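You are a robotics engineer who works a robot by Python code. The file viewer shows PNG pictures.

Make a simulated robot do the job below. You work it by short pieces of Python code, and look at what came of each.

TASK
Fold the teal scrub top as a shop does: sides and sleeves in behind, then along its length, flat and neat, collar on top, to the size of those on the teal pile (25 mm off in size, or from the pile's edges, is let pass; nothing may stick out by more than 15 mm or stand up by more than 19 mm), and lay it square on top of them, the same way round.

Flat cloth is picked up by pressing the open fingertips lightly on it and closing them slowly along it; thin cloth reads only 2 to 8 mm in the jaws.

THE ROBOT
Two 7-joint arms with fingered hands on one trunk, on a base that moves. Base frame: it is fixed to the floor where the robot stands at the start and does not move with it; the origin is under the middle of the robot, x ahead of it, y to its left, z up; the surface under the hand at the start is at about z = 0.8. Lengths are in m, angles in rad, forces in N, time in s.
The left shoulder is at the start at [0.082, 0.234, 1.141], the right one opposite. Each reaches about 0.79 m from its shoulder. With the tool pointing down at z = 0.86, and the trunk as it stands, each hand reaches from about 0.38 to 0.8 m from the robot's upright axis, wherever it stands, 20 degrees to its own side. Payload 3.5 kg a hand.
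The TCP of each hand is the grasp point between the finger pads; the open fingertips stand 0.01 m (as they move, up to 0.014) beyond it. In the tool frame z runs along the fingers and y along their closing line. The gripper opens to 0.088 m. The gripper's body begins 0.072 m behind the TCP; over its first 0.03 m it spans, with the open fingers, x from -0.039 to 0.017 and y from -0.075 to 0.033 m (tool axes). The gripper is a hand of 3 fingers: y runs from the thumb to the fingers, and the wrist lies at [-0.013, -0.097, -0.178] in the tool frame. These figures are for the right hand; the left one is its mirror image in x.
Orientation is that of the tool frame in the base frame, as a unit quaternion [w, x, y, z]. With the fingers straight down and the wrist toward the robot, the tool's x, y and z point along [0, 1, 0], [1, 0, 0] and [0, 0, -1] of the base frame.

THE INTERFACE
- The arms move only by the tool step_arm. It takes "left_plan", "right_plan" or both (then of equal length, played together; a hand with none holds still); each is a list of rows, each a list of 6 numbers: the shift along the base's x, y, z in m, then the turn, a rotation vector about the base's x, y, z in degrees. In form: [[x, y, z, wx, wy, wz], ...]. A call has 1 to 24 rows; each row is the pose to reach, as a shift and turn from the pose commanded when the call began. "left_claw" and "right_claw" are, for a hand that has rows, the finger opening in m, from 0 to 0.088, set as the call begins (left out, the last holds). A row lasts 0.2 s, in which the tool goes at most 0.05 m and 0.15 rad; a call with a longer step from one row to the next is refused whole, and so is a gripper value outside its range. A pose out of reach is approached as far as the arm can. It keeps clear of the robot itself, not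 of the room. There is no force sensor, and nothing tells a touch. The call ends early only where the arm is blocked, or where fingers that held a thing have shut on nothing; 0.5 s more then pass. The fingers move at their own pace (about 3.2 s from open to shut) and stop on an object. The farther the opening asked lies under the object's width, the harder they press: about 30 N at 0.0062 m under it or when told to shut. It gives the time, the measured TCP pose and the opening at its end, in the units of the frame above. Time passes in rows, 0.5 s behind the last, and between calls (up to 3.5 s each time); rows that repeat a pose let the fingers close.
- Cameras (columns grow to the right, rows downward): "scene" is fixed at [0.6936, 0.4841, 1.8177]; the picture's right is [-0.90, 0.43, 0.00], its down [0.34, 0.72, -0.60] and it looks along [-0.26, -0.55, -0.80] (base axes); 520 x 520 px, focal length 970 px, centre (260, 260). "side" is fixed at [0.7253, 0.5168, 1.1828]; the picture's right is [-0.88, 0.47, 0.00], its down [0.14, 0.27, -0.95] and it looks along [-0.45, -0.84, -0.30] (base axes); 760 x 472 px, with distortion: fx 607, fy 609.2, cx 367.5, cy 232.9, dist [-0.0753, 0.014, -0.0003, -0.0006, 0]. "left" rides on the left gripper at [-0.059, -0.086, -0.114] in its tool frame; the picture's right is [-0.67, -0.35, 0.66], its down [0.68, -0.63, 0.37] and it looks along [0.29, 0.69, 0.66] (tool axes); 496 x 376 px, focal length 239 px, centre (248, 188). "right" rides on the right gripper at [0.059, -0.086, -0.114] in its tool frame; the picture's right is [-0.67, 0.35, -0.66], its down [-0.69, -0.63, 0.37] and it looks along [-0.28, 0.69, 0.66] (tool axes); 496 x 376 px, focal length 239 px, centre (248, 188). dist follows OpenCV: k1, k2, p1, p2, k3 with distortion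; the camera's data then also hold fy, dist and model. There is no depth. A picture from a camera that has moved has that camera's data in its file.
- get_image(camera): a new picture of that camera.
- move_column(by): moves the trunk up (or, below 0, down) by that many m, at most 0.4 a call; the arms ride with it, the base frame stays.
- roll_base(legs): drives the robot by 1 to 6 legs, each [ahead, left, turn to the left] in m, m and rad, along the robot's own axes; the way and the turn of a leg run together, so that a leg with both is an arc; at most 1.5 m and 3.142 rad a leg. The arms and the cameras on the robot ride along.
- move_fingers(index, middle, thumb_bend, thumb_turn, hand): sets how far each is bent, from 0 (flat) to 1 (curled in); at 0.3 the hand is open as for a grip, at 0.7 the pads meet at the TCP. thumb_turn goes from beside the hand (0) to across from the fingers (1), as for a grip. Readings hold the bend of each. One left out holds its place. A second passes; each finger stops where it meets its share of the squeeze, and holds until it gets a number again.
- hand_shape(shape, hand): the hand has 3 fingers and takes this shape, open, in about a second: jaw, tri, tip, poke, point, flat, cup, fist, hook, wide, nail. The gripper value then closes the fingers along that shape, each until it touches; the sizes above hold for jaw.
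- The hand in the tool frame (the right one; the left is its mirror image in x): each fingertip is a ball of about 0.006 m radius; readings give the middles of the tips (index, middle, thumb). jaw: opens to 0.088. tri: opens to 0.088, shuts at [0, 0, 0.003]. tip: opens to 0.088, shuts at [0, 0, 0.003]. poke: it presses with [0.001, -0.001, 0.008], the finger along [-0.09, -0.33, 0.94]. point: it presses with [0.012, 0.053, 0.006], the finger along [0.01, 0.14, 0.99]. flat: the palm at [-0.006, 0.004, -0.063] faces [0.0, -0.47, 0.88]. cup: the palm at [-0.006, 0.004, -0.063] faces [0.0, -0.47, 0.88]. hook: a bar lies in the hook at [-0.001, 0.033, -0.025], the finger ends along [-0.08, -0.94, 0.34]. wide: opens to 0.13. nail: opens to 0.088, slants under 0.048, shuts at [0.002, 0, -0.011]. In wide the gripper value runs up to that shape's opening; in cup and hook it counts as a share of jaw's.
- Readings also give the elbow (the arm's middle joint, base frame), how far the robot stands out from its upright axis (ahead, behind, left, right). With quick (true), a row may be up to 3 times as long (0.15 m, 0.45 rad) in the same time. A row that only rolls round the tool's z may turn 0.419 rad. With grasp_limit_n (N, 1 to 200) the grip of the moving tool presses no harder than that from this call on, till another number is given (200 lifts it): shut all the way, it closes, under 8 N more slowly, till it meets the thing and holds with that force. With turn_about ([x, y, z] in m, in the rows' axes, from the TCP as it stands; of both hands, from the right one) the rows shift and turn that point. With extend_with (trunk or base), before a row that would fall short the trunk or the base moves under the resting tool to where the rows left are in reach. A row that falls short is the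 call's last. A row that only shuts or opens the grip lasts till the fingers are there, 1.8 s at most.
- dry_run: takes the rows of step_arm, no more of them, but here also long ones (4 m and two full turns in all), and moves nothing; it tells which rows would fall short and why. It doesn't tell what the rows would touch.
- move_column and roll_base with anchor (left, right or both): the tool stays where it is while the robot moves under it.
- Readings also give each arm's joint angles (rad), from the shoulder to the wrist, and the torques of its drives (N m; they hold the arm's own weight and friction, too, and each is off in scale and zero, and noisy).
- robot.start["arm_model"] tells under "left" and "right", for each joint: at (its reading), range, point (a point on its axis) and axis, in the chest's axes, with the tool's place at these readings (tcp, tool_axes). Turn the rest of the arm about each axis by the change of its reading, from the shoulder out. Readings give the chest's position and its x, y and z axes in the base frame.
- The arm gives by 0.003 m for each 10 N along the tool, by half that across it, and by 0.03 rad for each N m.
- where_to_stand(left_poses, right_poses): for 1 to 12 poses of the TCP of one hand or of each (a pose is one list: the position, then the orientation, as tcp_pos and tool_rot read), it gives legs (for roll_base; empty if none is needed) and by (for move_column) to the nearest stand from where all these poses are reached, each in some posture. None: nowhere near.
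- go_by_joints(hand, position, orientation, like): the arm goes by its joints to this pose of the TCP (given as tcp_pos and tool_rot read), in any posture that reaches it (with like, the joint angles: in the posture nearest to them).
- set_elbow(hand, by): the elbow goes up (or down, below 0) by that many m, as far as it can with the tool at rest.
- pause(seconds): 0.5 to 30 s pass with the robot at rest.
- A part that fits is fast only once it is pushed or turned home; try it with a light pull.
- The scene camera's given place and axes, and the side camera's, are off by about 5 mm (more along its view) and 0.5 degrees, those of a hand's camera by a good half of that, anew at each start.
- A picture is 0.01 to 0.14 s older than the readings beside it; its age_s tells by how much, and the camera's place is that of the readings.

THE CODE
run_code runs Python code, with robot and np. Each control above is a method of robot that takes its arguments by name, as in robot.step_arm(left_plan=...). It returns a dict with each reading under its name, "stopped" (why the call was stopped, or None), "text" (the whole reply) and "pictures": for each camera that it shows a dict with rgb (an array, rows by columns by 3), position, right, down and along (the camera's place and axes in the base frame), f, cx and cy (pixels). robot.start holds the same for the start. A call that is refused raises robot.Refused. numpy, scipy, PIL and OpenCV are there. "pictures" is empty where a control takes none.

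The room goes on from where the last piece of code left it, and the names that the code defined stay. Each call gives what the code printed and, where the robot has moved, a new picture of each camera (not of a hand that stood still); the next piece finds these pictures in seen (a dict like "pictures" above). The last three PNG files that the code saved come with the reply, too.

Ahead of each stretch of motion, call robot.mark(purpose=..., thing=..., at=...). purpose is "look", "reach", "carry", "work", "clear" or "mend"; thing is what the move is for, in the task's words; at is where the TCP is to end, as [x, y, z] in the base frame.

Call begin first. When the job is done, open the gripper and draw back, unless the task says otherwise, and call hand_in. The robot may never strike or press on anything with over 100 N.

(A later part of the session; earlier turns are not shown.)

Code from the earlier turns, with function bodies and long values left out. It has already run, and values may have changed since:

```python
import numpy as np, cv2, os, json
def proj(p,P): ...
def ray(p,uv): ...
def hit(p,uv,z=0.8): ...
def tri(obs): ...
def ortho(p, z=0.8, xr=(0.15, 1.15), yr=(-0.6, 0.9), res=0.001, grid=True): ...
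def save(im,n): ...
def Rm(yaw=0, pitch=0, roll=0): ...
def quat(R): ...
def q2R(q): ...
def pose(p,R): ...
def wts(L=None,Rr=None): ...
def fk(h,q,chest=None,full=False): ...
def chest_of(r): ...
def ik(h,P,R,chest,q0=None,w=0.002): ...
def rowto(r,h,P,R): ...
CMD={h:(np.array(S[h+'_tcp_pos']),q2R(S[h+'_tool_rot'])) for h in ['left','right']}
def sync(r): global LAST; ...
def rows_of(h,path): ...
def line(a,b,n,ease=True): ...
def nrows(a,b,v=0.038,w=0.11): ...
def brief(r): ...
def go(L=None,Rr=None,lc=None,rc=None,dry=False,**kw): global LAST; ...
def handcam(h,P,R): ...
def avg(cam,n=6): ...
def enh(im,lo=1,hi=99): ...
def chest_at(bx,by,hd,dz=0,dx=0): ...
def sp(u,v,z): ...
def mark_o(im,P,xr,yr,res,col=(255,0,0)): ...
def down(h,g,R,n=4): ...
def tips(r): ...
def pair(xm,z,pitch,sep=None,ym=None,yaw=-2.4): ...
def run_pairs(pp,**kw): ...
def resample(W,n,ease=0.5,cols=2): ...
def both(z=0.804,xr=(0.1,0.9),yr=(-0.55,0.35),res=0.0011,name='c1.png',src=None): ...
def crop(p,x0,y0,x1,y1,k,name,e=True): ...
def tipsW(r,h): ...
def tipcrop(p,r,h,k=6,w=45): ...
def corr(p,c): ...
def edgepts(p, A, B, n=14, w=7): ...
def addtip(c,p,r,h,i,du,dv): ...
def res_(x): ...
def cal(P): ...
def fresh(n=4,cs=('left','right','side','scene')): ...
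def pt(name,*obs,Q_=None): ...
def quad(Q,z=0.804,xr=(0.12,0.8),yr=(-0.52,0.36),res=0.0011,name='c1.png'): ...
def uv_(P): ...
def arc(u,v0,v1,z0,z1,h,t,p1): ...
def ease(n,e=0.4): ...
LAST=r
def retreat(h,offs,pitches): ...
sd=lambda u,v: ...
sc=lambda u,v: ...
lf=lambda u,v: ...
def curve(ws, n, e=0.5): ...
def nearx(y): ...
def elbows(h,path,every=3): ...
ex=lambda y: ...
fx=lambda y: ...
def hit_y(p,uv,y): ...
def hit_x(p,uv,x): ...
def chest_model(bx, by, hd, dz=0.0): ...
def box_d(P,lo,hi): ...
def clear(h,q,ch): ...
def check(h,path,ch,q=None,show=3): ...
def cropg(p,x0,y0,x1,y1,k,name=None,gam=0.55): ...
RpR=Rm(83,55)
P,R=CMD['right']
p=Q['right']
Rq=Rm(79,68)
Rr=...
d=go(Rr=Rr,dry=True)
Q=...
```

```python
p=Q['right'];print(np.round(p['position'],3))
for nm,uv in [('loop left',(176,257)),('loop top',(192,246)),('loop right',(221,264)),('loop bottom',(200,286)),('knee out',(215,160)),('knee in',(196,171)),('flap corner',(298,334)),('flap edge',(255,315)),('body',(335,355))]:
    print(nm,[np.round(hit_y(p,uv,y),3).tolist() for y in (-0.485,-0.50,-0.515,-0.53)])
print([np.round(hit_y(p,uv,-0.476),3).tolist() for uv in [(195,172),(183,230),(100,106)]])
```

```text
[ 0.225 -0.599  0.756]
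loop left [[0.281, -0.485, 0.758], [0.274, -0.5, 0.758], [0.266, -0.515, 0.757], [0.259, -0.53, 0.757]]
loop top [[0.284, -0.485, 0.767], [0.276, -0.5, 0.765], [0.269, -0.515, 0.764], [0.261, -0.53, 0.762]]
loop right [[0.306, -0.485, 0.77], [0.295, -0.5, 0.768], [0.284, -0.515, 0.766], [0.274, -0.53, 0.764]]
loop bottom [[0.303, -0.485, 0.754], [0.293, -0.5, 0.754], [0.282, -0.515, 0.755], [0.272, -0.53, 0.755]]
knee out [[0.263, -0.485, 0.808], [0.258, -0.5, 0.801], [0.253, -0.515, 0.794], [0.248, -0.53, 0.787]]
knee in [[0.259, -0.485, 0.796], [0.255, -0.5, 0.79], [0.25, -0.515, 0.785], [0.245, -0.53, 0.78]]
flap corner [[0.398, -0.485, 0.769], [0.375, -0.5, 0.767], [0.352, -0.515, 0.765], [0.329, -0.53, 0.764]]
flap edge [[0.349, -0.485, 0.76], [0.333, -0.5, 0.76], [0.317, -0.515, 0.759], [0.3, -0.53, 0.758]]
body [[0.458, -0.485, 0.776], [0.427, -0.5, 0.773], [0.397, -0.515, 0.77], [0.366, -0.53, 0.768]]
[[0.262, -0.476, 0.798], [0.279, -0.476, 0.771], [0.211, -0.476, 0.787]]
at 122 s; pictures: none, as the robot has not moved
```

```python
r=go(Rr=[(np.array([0.307,-0.474,0.787]),Rq),(np.array([0.308,-0.466,0.786]),Rq)])
ts=np.linspace(0,1,17)[1:]
Rr=[(np.array([np.interp(t,[0,1],[0.308,0.306]),np.interp(t,[0,0.35,0.6,0.9,1],[-0.466,-0.479,-0.490,-0.500,-0.501]),np.interp(t,[0,0.35,0.6,1],[0.786,0.794,0.802,0.811])]),Rq) for t in ts]
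Rr+=[Rr[-1]]*2
r=go(Rr=Rr,rc=0.0);tips(r)
Q=fresh(4);cropg(Q['right'],100,76,440,376,4,'c1.png')
```

```text
stopped: None t 122.6
  left [ 0.4747 -0.4997  0.84  ] w 0.0 q [ 1.55  0.18 -1.39  0.78  2.17 -0.82 -0.49] elb [0.279, -0.173, 1.074] tq [14.78, 2.67, 4.17, 0.26, 0.33, 0.23, 0.02]
  right [ 0.3081 -0.4656  0.7855] w 0.0829 q [ 0.22  0.24  0.03  1.36  2.64 -1.78 -1.2 ] elb [0.002, -0.643, 0.835] tq [5.03, 3.51, 2.01, 4.79, 0.48, 0.12, -0.02]
  base [-0.0974, -0.3298, -0.038] chest [-0.0741, -0.3331, 1.1317] [0.9861, -0.0365, -0.162] [-0.21, 0.245] [0.62, 0.26, 0.31, 0.38]
stopped: None t 126.8
  left [ 0.4746 -0.5     0.84  ] w 0.0 q [ 1.55  0.18 -1.39  0.78  2.17 -0.82 -0.49] elb [0.279, -0.173, 1.074] tq [14.45, 2.93, 4.17, 0.13, 0.32, 0.18, -0.01]
  right [ 0.3059 -0.5004  0.8103] w 0.0 q [ 0.2   0.32  0.06  1.43  2.72 -1.79 -1.13] elb [-0.004, -0.668, 0.842] tq [5.35, 4.42, 2.57, 4.53, 0.42, 0.11, -0.02]
  base [-0.0974, -0.3298, -0.038] chest [-0.0743, -0.3335, 1.1318] [0.9861, -0.0365, -0.1619] [-0.21, 0.245] [0.62, 0.26, 0.3, 0.41]
left [[-0.0049, -0.0021, 0.0024], [0.0097, -0.0047, 0.0014], [-0.001, -0.0136, 0.0018]] [0.72, 0.73, 0.63, 1.0] [-0.21 -0.06  0.11] [0.0006 0.     0.    ]
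right [[0.0053, 0.0028, 0.0048], [-0.0092, 0.0044, 0.0033], [-0.0011, -0.0106, 0.0028]] [0.7, 0.7, 0.68, 1.0] [ 0.21 -0.02 -0.08] [-0.0001  0.0006 -0.0007]
at 127 s; pictures: scene, right, side, c1.png
```

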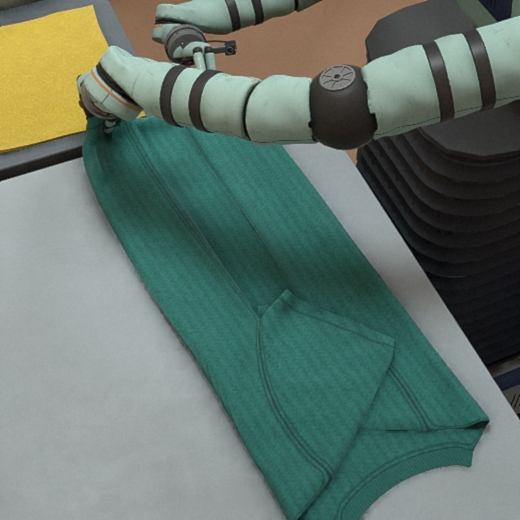

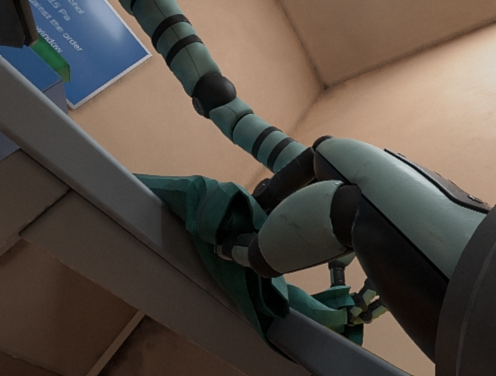

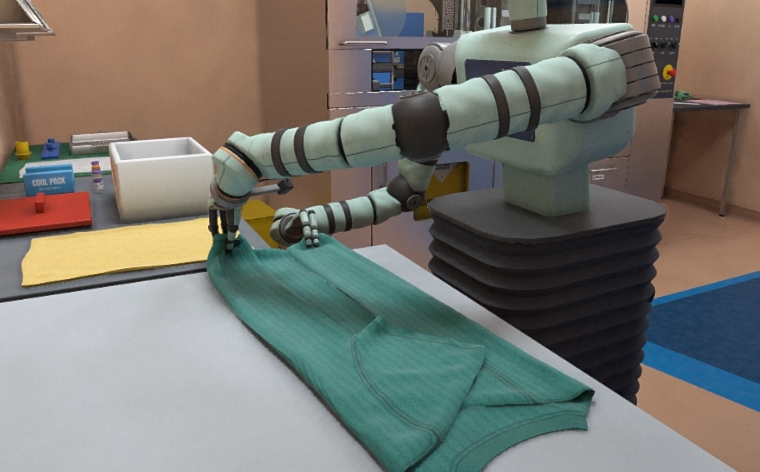

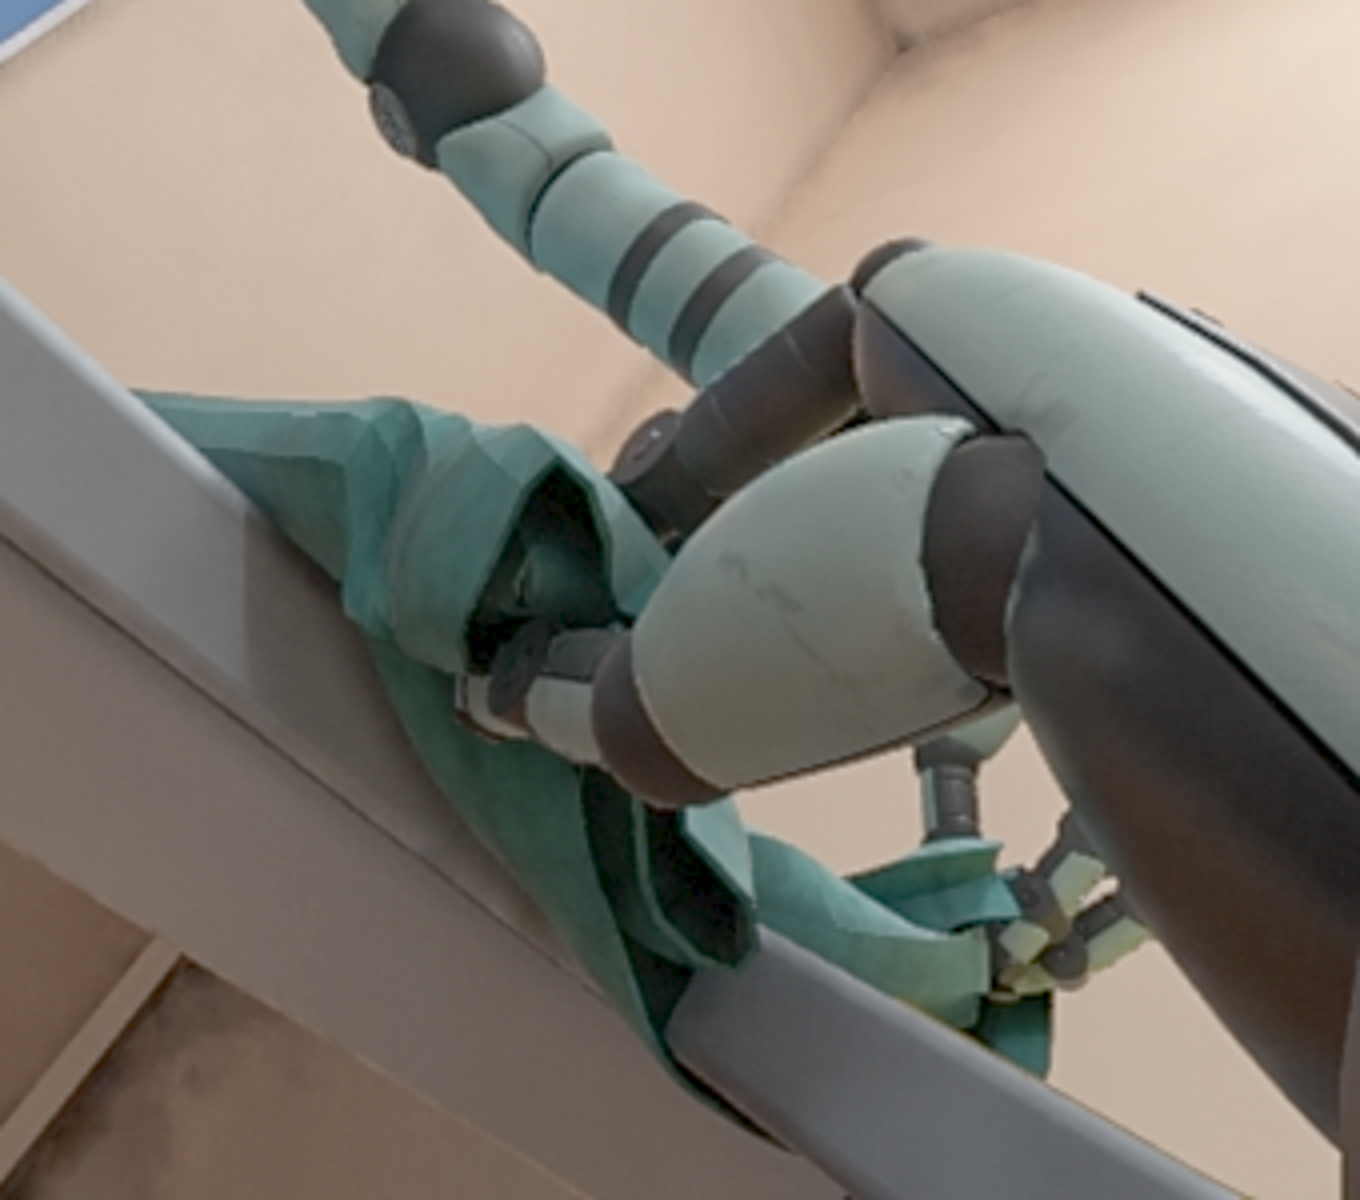

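```python
TL=(np.array([0.475,-0.468,0.905]),Rm(-82,4));TR=(np.array([0.305,-0.482,0.905]),Rm(86,35))
L=curve([CMD['left'],(np.array([0.474,-0.493,0.865]),Rm(-81,5)),TL],8);Rr=curve([CMD['right'],(np.array([0.306,-0.50,0.855]),Rm(82,55)),TR],8)
robot.mark(purpose='work',thing='teal scrub top, fold the hem up to the shoulders',at=TL[0].tolist())
d=go(L,Rr,dry=True)
if 'every row' in d['text']:
    r=go(L,Rr);tips(r)
    Q=fresh(6);cropg(Q['right'],100,76,440,376,4,'c1.png');both(src=Q,z=0.808,xr=(0.12,0.7),name='c2.png')
```

```text
every row is in reach
left fingertips at the last pose, as now bent (base frame): [[0.47, -0.467, 0.903], [0.484, -0.463, 0.903], [0.472, -0.454, 0.902]]
right fingertips at the last pose, as now bent (base frame): [[0.3, -0.476, 0.903], [0.315, -0.476, 0.904], [0.306, -0.488, 0.896]]
stopped: None t 129.5
  left [ 0.4755 -0.4681  0.9048] w 0.0 q [ 1.65  0.35 -1.4   0.98  2.23 -0.92 -0.38] elb [0.293, -0.134, 1.12] tq [15.26, 3.51, 4.75, -0.24, 0.25, 0.22, -0.01]
  right [ 0.3051 -0.4817  0.9046] w 0.0 q [ 0.36  0.66 -0.09  1.96  2.27 -1.54 -0.55] elb [0.045, -0.75, 0.897] tq [6.74, 5.7, 4.44, 3.38, 0.54, 0.28, -0.05]
  base [-0.0974, -0.3298, -0.038] chest [-0.0741, -0.3335, 1.1322] [0.9862, -0.0365, -0.1616] [-0.21, 0.245] [0.62, 0.26, 0.3, 0.49]
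left [[-0.0049, -0.0021, 0.0024], [0.0097, -0.0047, 0.0014], [-0.001, -0.0136, 0.0018]] [0.72, 0.73, 0.63, 1.0] [-0.02  0.05 -0.08] [ 0.0005 -0.0001 -0.0002]
right [[0.0047, 0.002, 0.0041], [-0.0084, 0.0043, 0.0036], [-0.0011, -0.0106, 0.0028]] [0.7, 0.7, 0.68, 1.0] [ 0.41 -0.23 -0.27] [ 0.0001  0.0003 -0.0004]
at 130 s; pictures: scene, right, left, side, c1.png, c2.png
```

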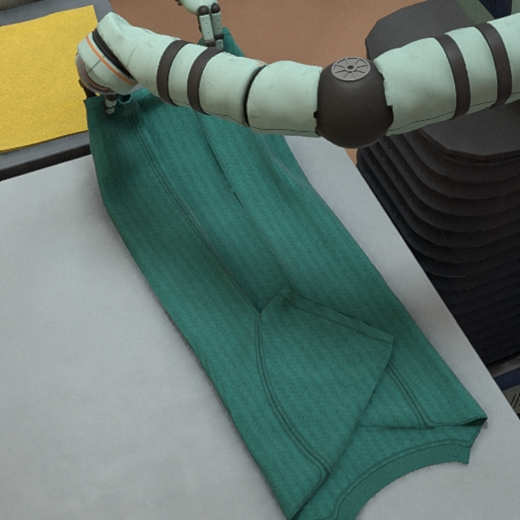

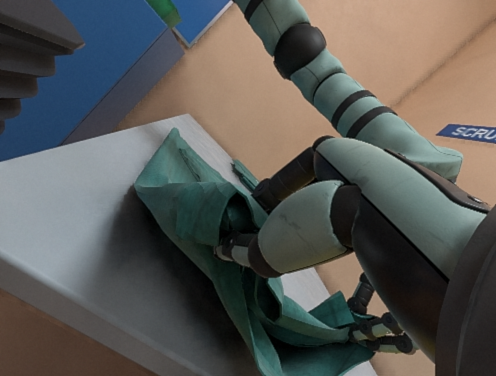

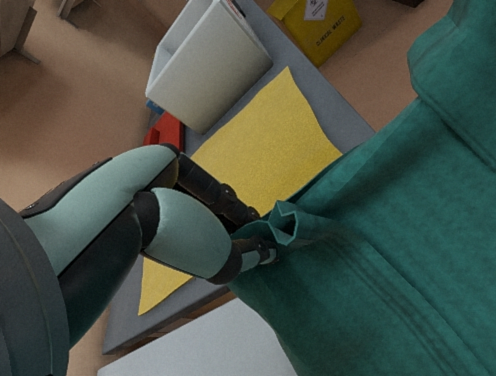

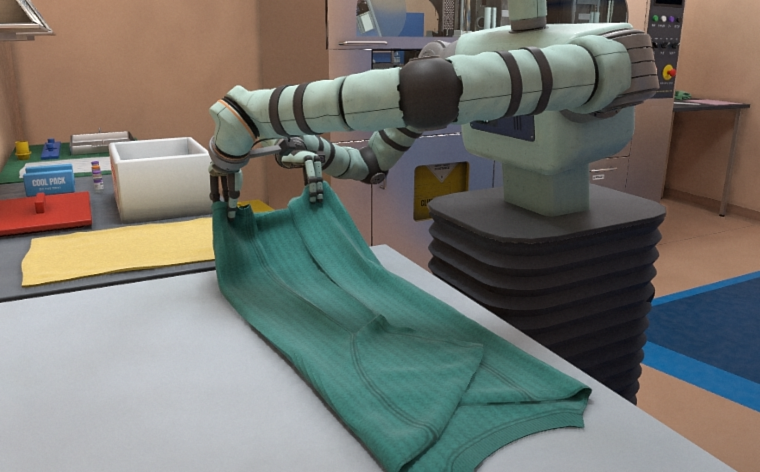

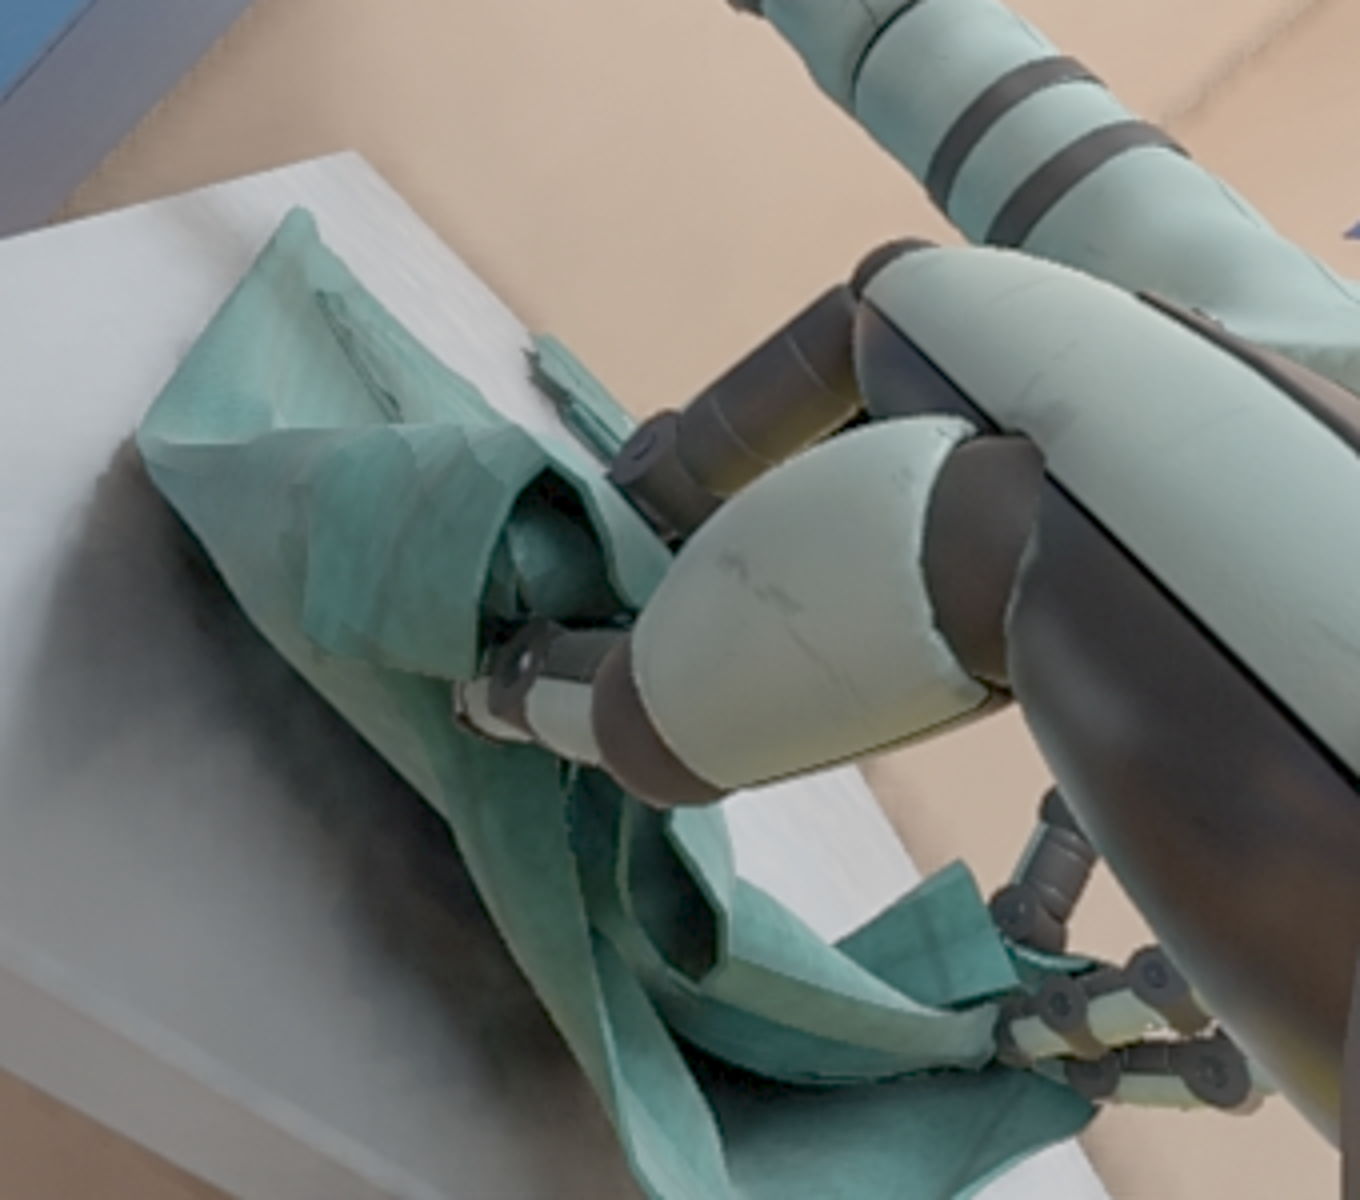

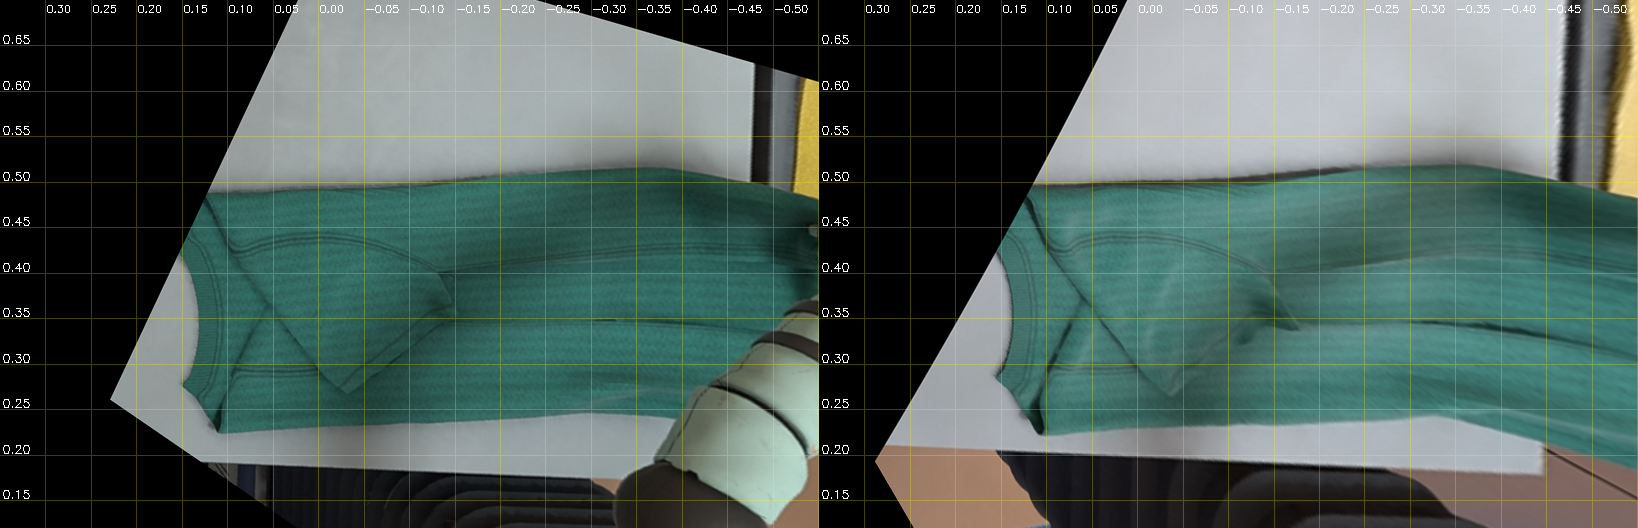

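```python
WL=[CMD['left'],(np.array([0.471,-0.395,0.995]),Rm(-83,6)),(np.array([0.466,-0.313,1.043]),Rm(-84,10))]
WR=[CMD['right'],(np.array([0.301,-0.409,0.995]),Rm(88,18)),(np.array([0.296,-0.327,1.043]),Rm(90,5))]
L=curve(WL,10);Rr=curve(WR,10)
robot.mark(purpose='work',thing='teal scrub top, fold the hem up to the shoulders',at=[0.443,0.09,0.84])
d=go(L,Rr,dry=True)
if 'every row' in d['text']:
    r=go(L,Rr)
    if not r['stopped']:
        r=robot.roll_base(legs=[[-0.02,0.215,0]]);sync(r);brief(r)
    Q=fresh(4);both(src=Q,z=0.808,xr=(0.12,0.7),name='c2.png')
```

```text
every row is in reach
left fingertips at the last pose, as now bent (base frame): [[0.461, -0.312, 1.041], [0.475, -0.308, 1.04], [0.464, -0.3, 1.038]]
right fingertips at the last pose, as now bent (base frame): [[0.291, -0.324, 1.039], [0.305, -0.322, 1.039], [0.297, -0.336, 1.039]]
stopped: None t 132.8
  left [ 0.4662 -0.3121  1.0432] w 0.0 q [ 1.68  0.92 -1.25  1.44  2.47 -1.11 -0.39] elb [0.266, 0.024, 1.185] tq [13.56, 3.04, 6.04, -0.73, 0.34, 0.24, 0.02]
  right [ 0.2959 -0.3265  1.0432] w 0.0 q [ 1.3   0.65 -0.65  2.01  2.08 -1.66  0.39] elb [0.247, -0.68, 1.067] tq [11.29, 4.08, 6.3, 0.9, 0.16, 0.29, -0.04]
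  base [-0.0974, -0.3297, -0.038] chest [-0.0735, -0.3319, 1.1323] [0.9861, -0.0366, -0.162] [-0.21, 0.245] [0.61, 0.26, 0.44, 0.4]
stopped: None t 135.4
  left [ 0.4545 -0.0978  1.0433] w 0.0 q [ 1.68  0.92 -1.25  1.44  2.47 -1.1  -0.39] elb [0.254, 0.239, 1.184] tq [13.7, 3.6, 6.14, -0.88, 0.41, 0.19, 0.02]
  right [ 0.2839 -0.1116  1.0425] w 0.0 q [ 1.3   0.65 -0.65  2.01  2.08 -1.66  0.39] elb [0.235, -0.465, 1.067] tq [11.44, 4.02, 6.06, 0.64, 0.12, 0.26, -0.04]
  base [-0.1067, -0.1156, -0.039] chest [-0.0856, -0.1169, 1.1323] [0.9861, -0.0371, -0.162] [-0.21, 0.244] [0.61, 0.25, 0.44, 0.4]
at 136 s; pictures: scene, right, left, side, c2.png
```

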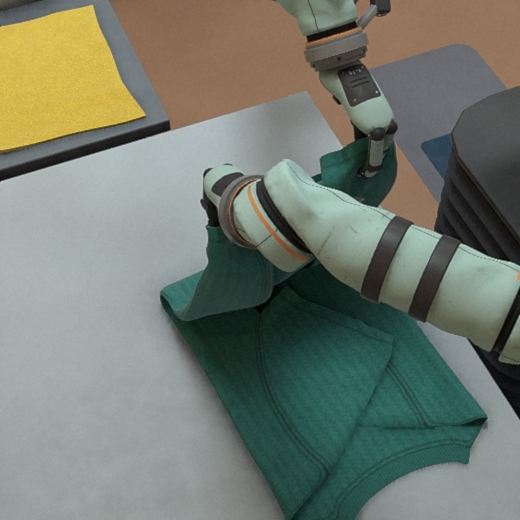

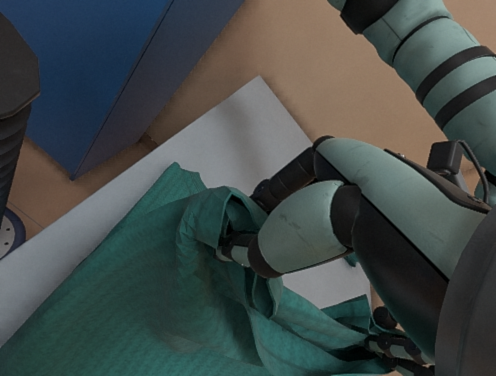

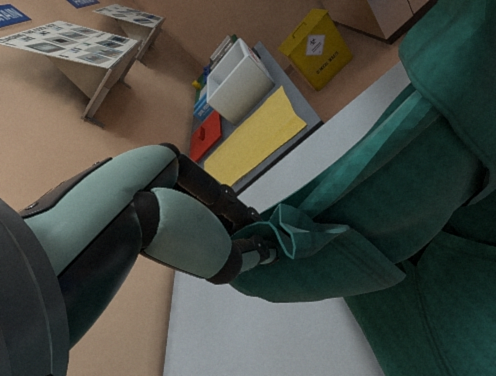

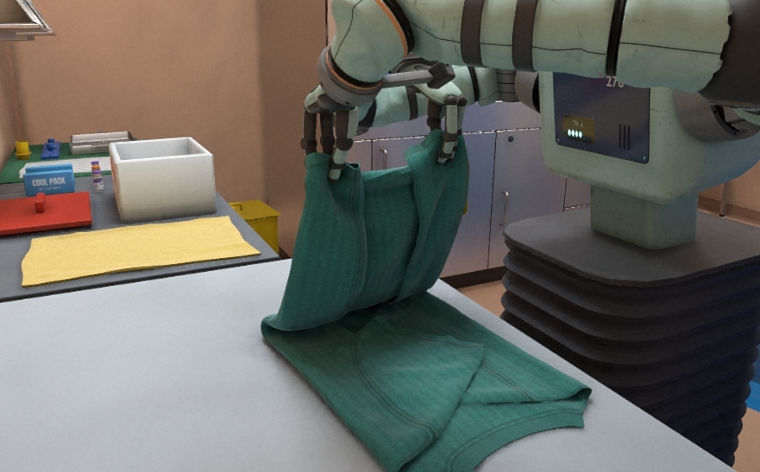

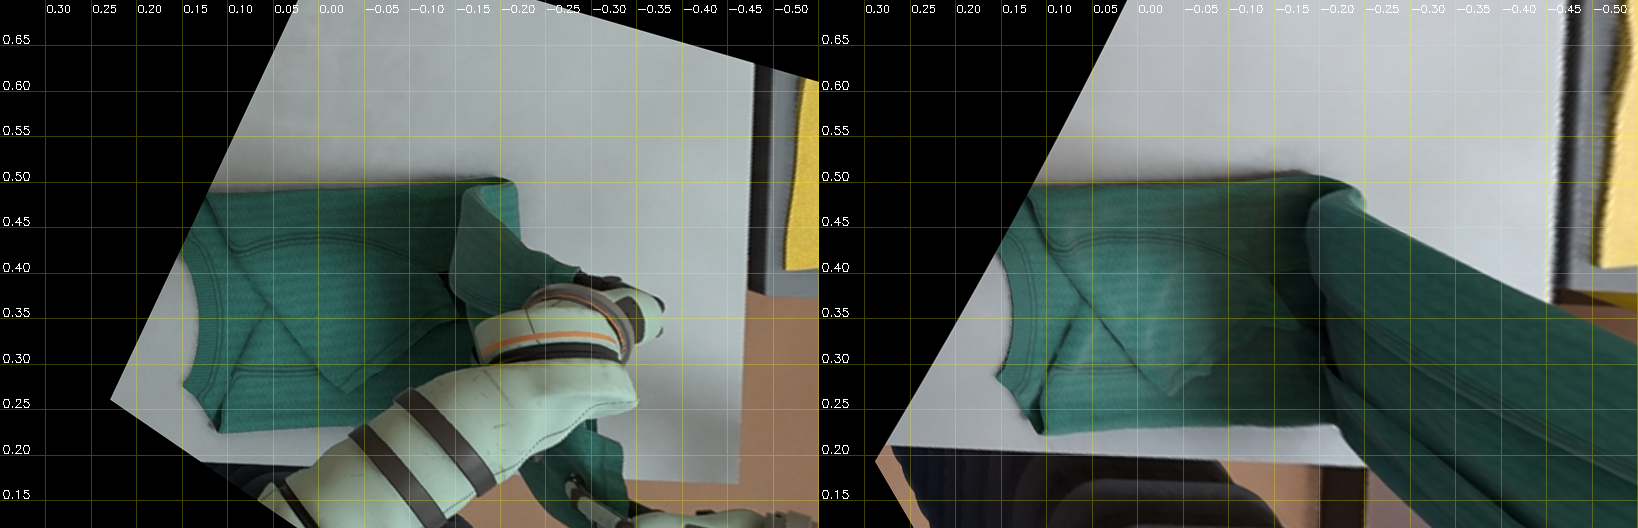

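```python
WL=[CMD['left'],(np.array([0.450,-0.02,0.975]),Rm(-85,20)),(np.array([0.446,0.045,0.895]),Rm(-86,31)),(np.array([0.444,0.078,0.853]),Rm(-86,35))]
WR=[CMD['right'],(np.array([0.280,-0.035,0.975]),Rm(90,-5)),(np.array([0.276,0.029,0.895]),Rm(90,-16)),(np.array([0.274,0.062,0.853]),Rm(90,-22))]
L=curve(WL,12);Rr=curve(WR,12)
ch=chest_of(LAST);check('left',L,ch,show=0);check('right',Rr,ch,show=0)
d=go(L,Rr,dry=True)
if 'every row' in d['text']:
    r=go(L,Rr)
    Q=fresh(4);quad(Q,z=0.82,xr=(0.15,0.6),yr=(-0.3,0.25),res=0.0007)
```

```text
left worst clear (cab,tab,wall,body) [0.08 0.04 0.4  0.12] maxerr 0.0
right worst clear (cab,tab,wall,body) [0.35 0.12 0.67 0.03] maxerr 0.0
every row is in reach
left fingertips at the last pose, as now bent (base frame): [[0.439, 0.078, 0.85], [0.453, 0.081, 0.849], [0.442, 0.087, 0.842]]
right fingertips at the last pose, as now bent (base frame): [[0.269, 0.063, 0.849], [0.283, 0.064, 0.848], [0.275, 0.051, 0.854]]
stopped: None t 138.6
  left [0.4437 0.0778 0.8529] w 0.0 q [ 0.74  0.79 -0.38  1.17  2.6  -1.56 -1.03] elb [0.156, 0.294, 0.965] tq [11.17, 6.1, 4.13, 3.11, 0.58, 0.18, 0.03]
  right [0.2738 0.062  0.8529] w 0.0 q [ 1.5  -0.04 -1.19  1.23  1.73 -1.62  0.4 ] elb [0.231, -0.245, 1.054] tq [11.08, 1.95, 6.31, 2.04, 0.01, 0.18, -0.07]
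  base [-0.1067, -0.1157, -0.04] chest [-0.086, -0.1158, 1.1321] [0.9861, -0.0374, -0.1618] [-0.21, 0.244] [0.59, 0.25, 0.5, 0.31]
at 139 s; pictures: scene, right, left, side, c1.png
```

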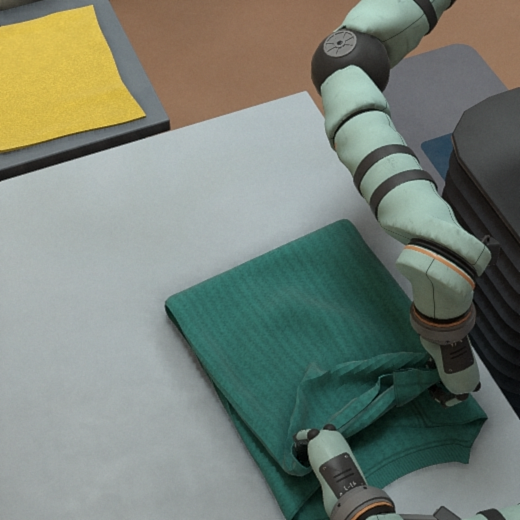

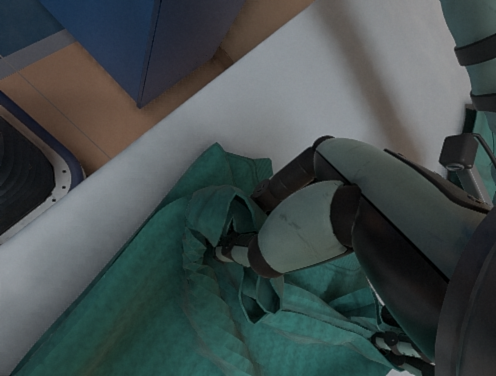

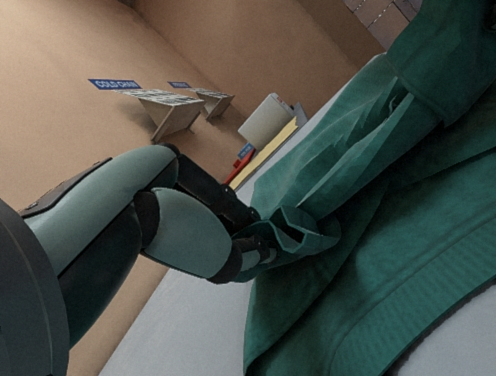

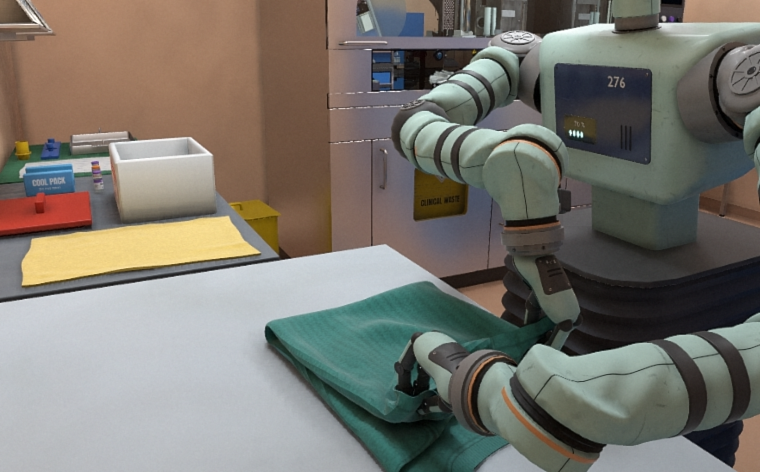

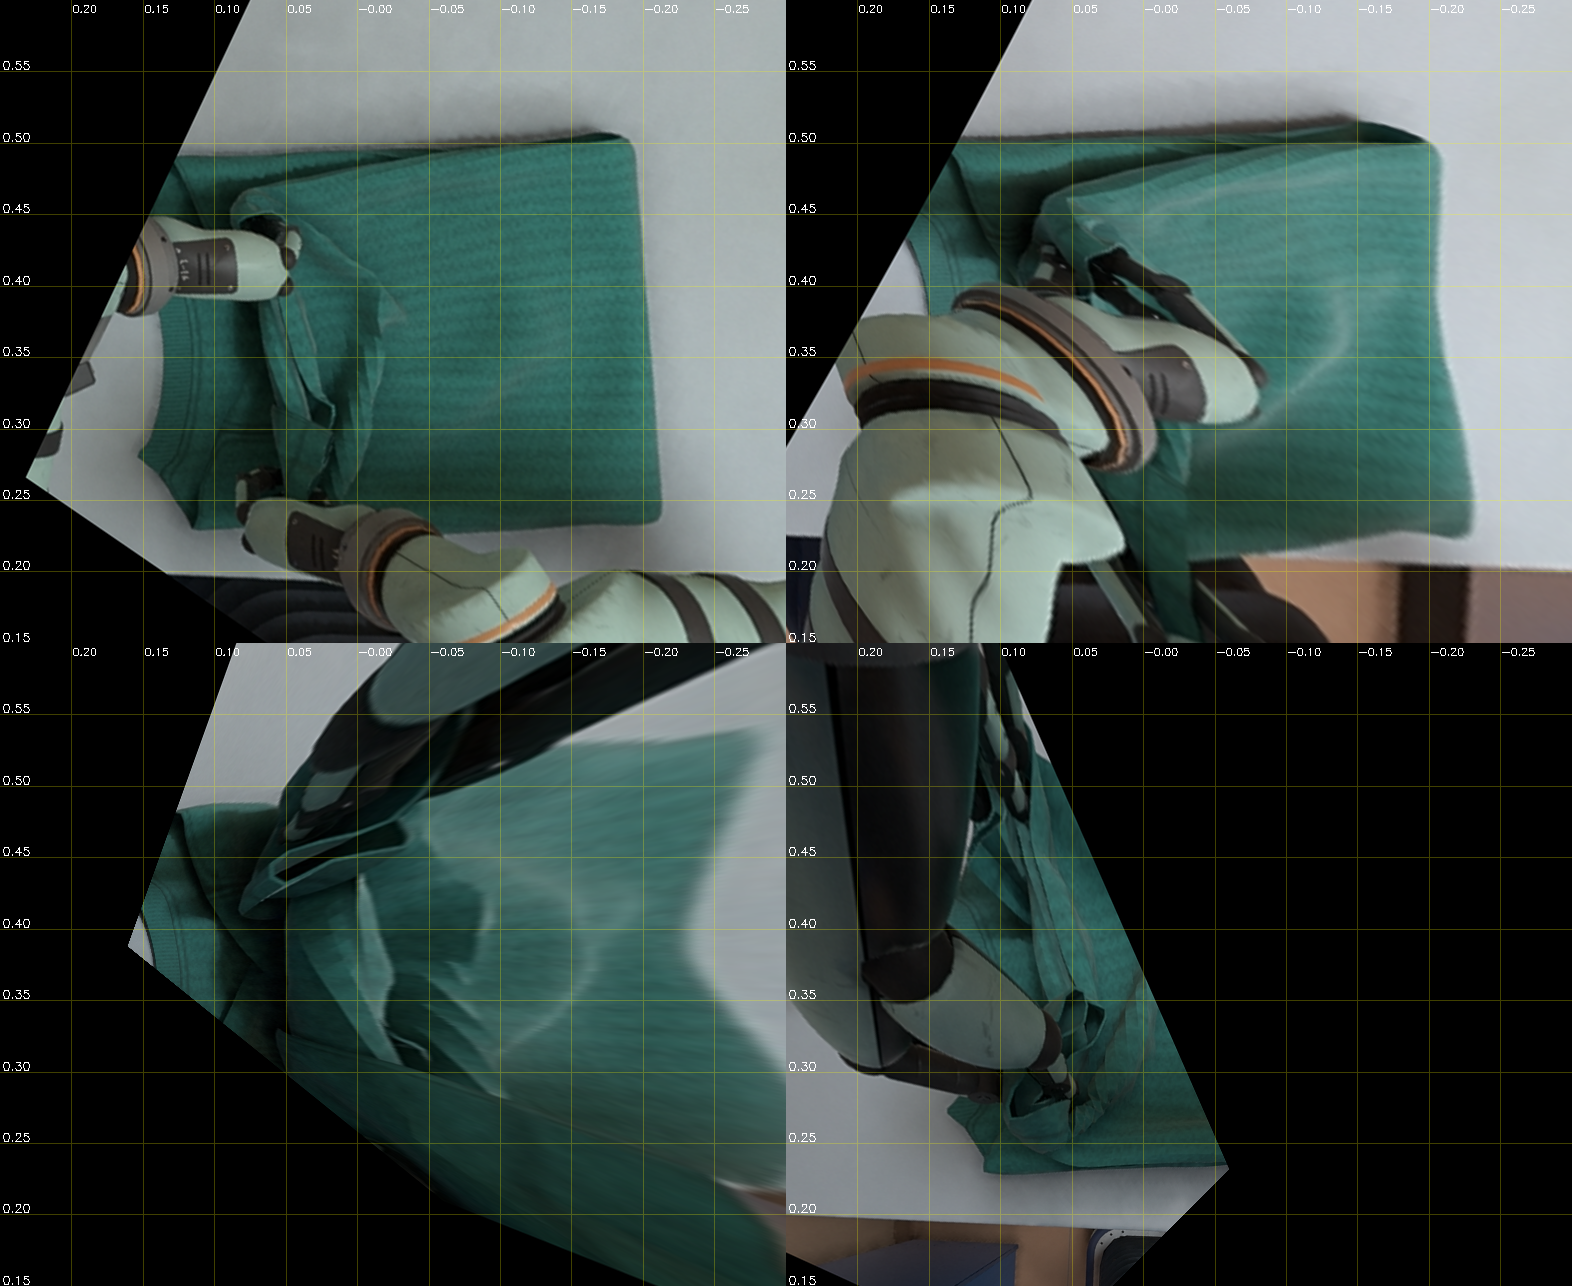

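```python
TL=(np.array([0.447,0.080,0.838]),Rm(-86,37));TR=(np.array([0.273,0.064,0.836]),Rm(90,-26))
L=line(CMD['left'],TL,2);Rr=line(CMD['right'],TR,2)
r=go(L,Rr)
offs=[(0,0.001),(0.001,0.002),(0.002,0.003),(0.004,0.004),(0.007,0.004),(0.013,0.005),(0.022,0.006),(0.033,0.009),(0.044,0.016),(0.052,0.03),(0.054,0.05),(0.05,0.072),(0.04,0.09),(0.03,0.10)]
fr=np.array([1,1,1,1,1,1,1,1,1,0.9,0.72,0.52,0.33,0.2])
L=[(TL[0]+[0,a,b],Rm(-86,37*f)) for (a,b),f in zip(offs,fr)];Rr=[(TR[0]+[0,a,b],Rm(90,-26*f)) for (a,b),f in zip(offs,fr)]
check('left',L,ch,show=0);check('right',Rr,ch,show=0)
robot.mark(purpose='clear',thing='teal scrub top, hem',at=L[-1][0].tolist())
d=go(L,Rr,dry=True)
if 'every row' in d['text']:
    r=go(L,Rr,lc=0.036,rc=0.036)
    Q=fresh(4);quad(Q,z=0.82,xr=(0.15,0.6),yr=(-0.3,0.25),res=0.0007);crop(Q['side'],240,260,640,472,4,'c2.png')
```

```text
stopped: None t 140.0
  left [0.4466 0.0798 0.8376] w 0.0 q [ 0.73  0.72 -0.3   1.07  2.6  -1.65 -1.05] elb [0.158, 0.278, 0.952] tq [10.72, 5.83, 3.51, 3.53, 0.53, 0.2, 0.05]
  right [0.273  0.0646 0.8359] w 0.0 q [ 1.55 -0.1  -1.27  1.13  1.77 -1.59  0.37] elb [0.226, -0.228, 1.062] tq [11.05, 1.63, 5.76, 1.43, -0.03, 0.15, -0.1]
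  base [-0.1067, -0.1157, -0.04] chest [-0.0859, -0.1153, 1.1322] [0.9861, -0.0375, -0.1617] [-0.21, 0.244] [0.59, 0.25, 0.48, 0.31]
left worst clear (cab,tab,wall,body) [0.08 0.02 0.4  0.12] maxerr 0.0
right worst clear (cab,tab,wall,body) [0.31 0.1  0.61 0.  ] maxerr 0.0
right hand would fall short: row 8, 9, 10 (row 8: the arm would meet the robot's body; short by 0.01 m and 0.0 rad; another posture of the arm reaches the last pose; with extend_with the robot looks for a place from which the rows are in reach)
left fingertips at the last pose, as now bent (base frame): [[0.442, 0.111, 0.935], [0.455, 0.114, 0.935], [0.444, 0.123, 0.933]]
right fingertips at the last pose, as now bent (base frame): [[0.268, 0.095, 0.933], [0.282, 0.097, 0.932], [0.274, 0.083, 0.934]]
at 140 s; pictures: scene, right, left, side
```

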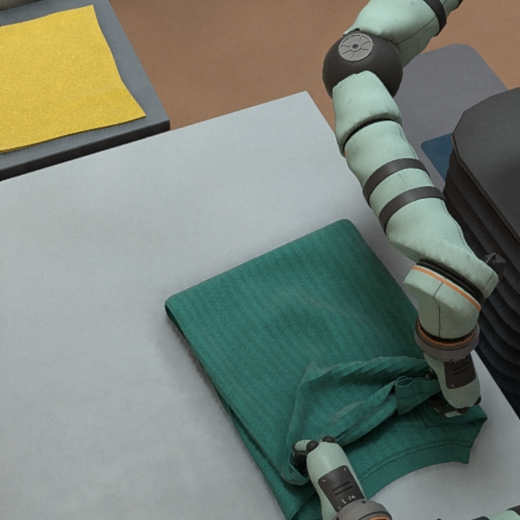

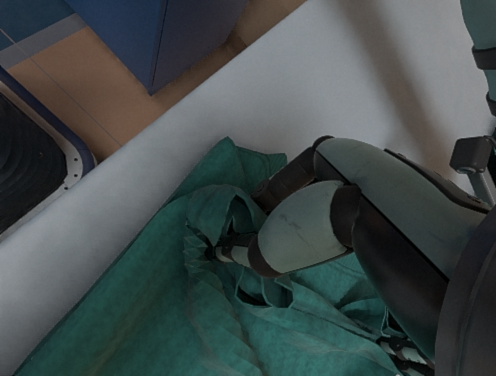

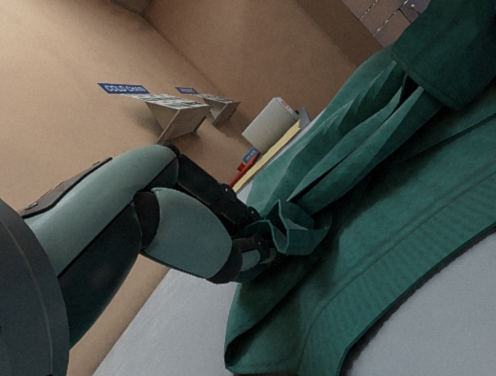

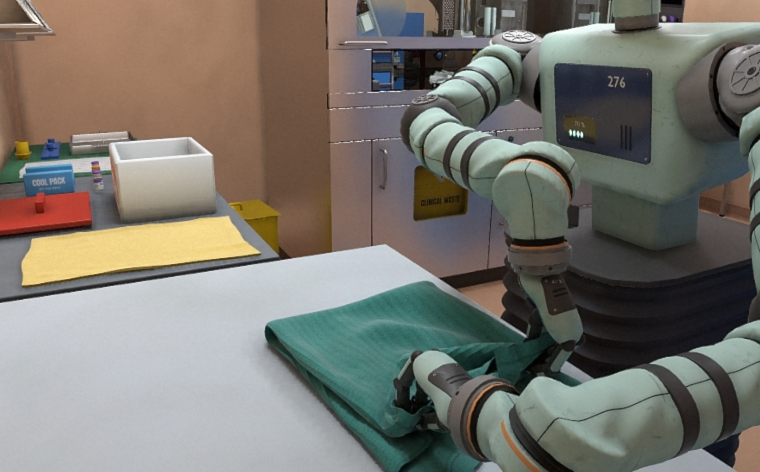

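```python
fr2=np.array([1,1,1,1,0.95,0.85,0.7,0.52,0.35,0.2,0.08,0,0,0])
Rr=[(TR[0]+[0,a,b],Rm(90,-26*f)) for (a,b),f in zip(offs,fr2)]
d=go(L,Rr,dry=True)
if 'every row' in d['text']:
    r=go(L,Rr,lc=0.036,rc=0.036)
    Q=fresh(4);quad(Q,z=0.82,xr=(0.15,0.6),yr=(-0.3,0.25),res=0.0007);crop(Q['side'],240,260,640,472,4,'c2.png')
```

```text
every row is in reach
left fingertips at the last pose, as now bent (base frame): [[0.442, 0.111, 0.935], [0.455, 0.114, 0.935], [0.444, 0.123, 0.933]]
right fingertips at the last pose, as now bent (base frame): [[0.268, 0.095, 0.933], [0.282, 0.097, 0.932], [0.274, 0.083, 0.933]]
stopped: None t 143.3
  left [0.4471 0.1103 0.9378] w 0.037 q [ 0.93  0.95 -0.38  1.41  2.33 -1.79 -0.46] elb [0.183, 0.313, 1.03] tq [11.04, 5.85, 5.15, 1.91, 0.51, 0.17, -0.03]
  right [0.2729 0.094  0.9361] w 0.037 q [ 1.75  0.19 -1.34  1.48  1.8  -1.    0.3 ] elb [0.259, -0.29, 1.137] tq [12.49, 3.8, 7.07, -0.23, 0.1, 0.15, -0.07]
  base [-0.1067, -0.1157, -0.04] chest [-0.0857, -0.1161, 1.1319] [0.9861, -0.0372, -0.1622] [-0.21, 0.244] [0.6, 0.25, 0.52, 0.31]
at 143 s; pictures: scene, right, left, side, c1.png, c2.png
```

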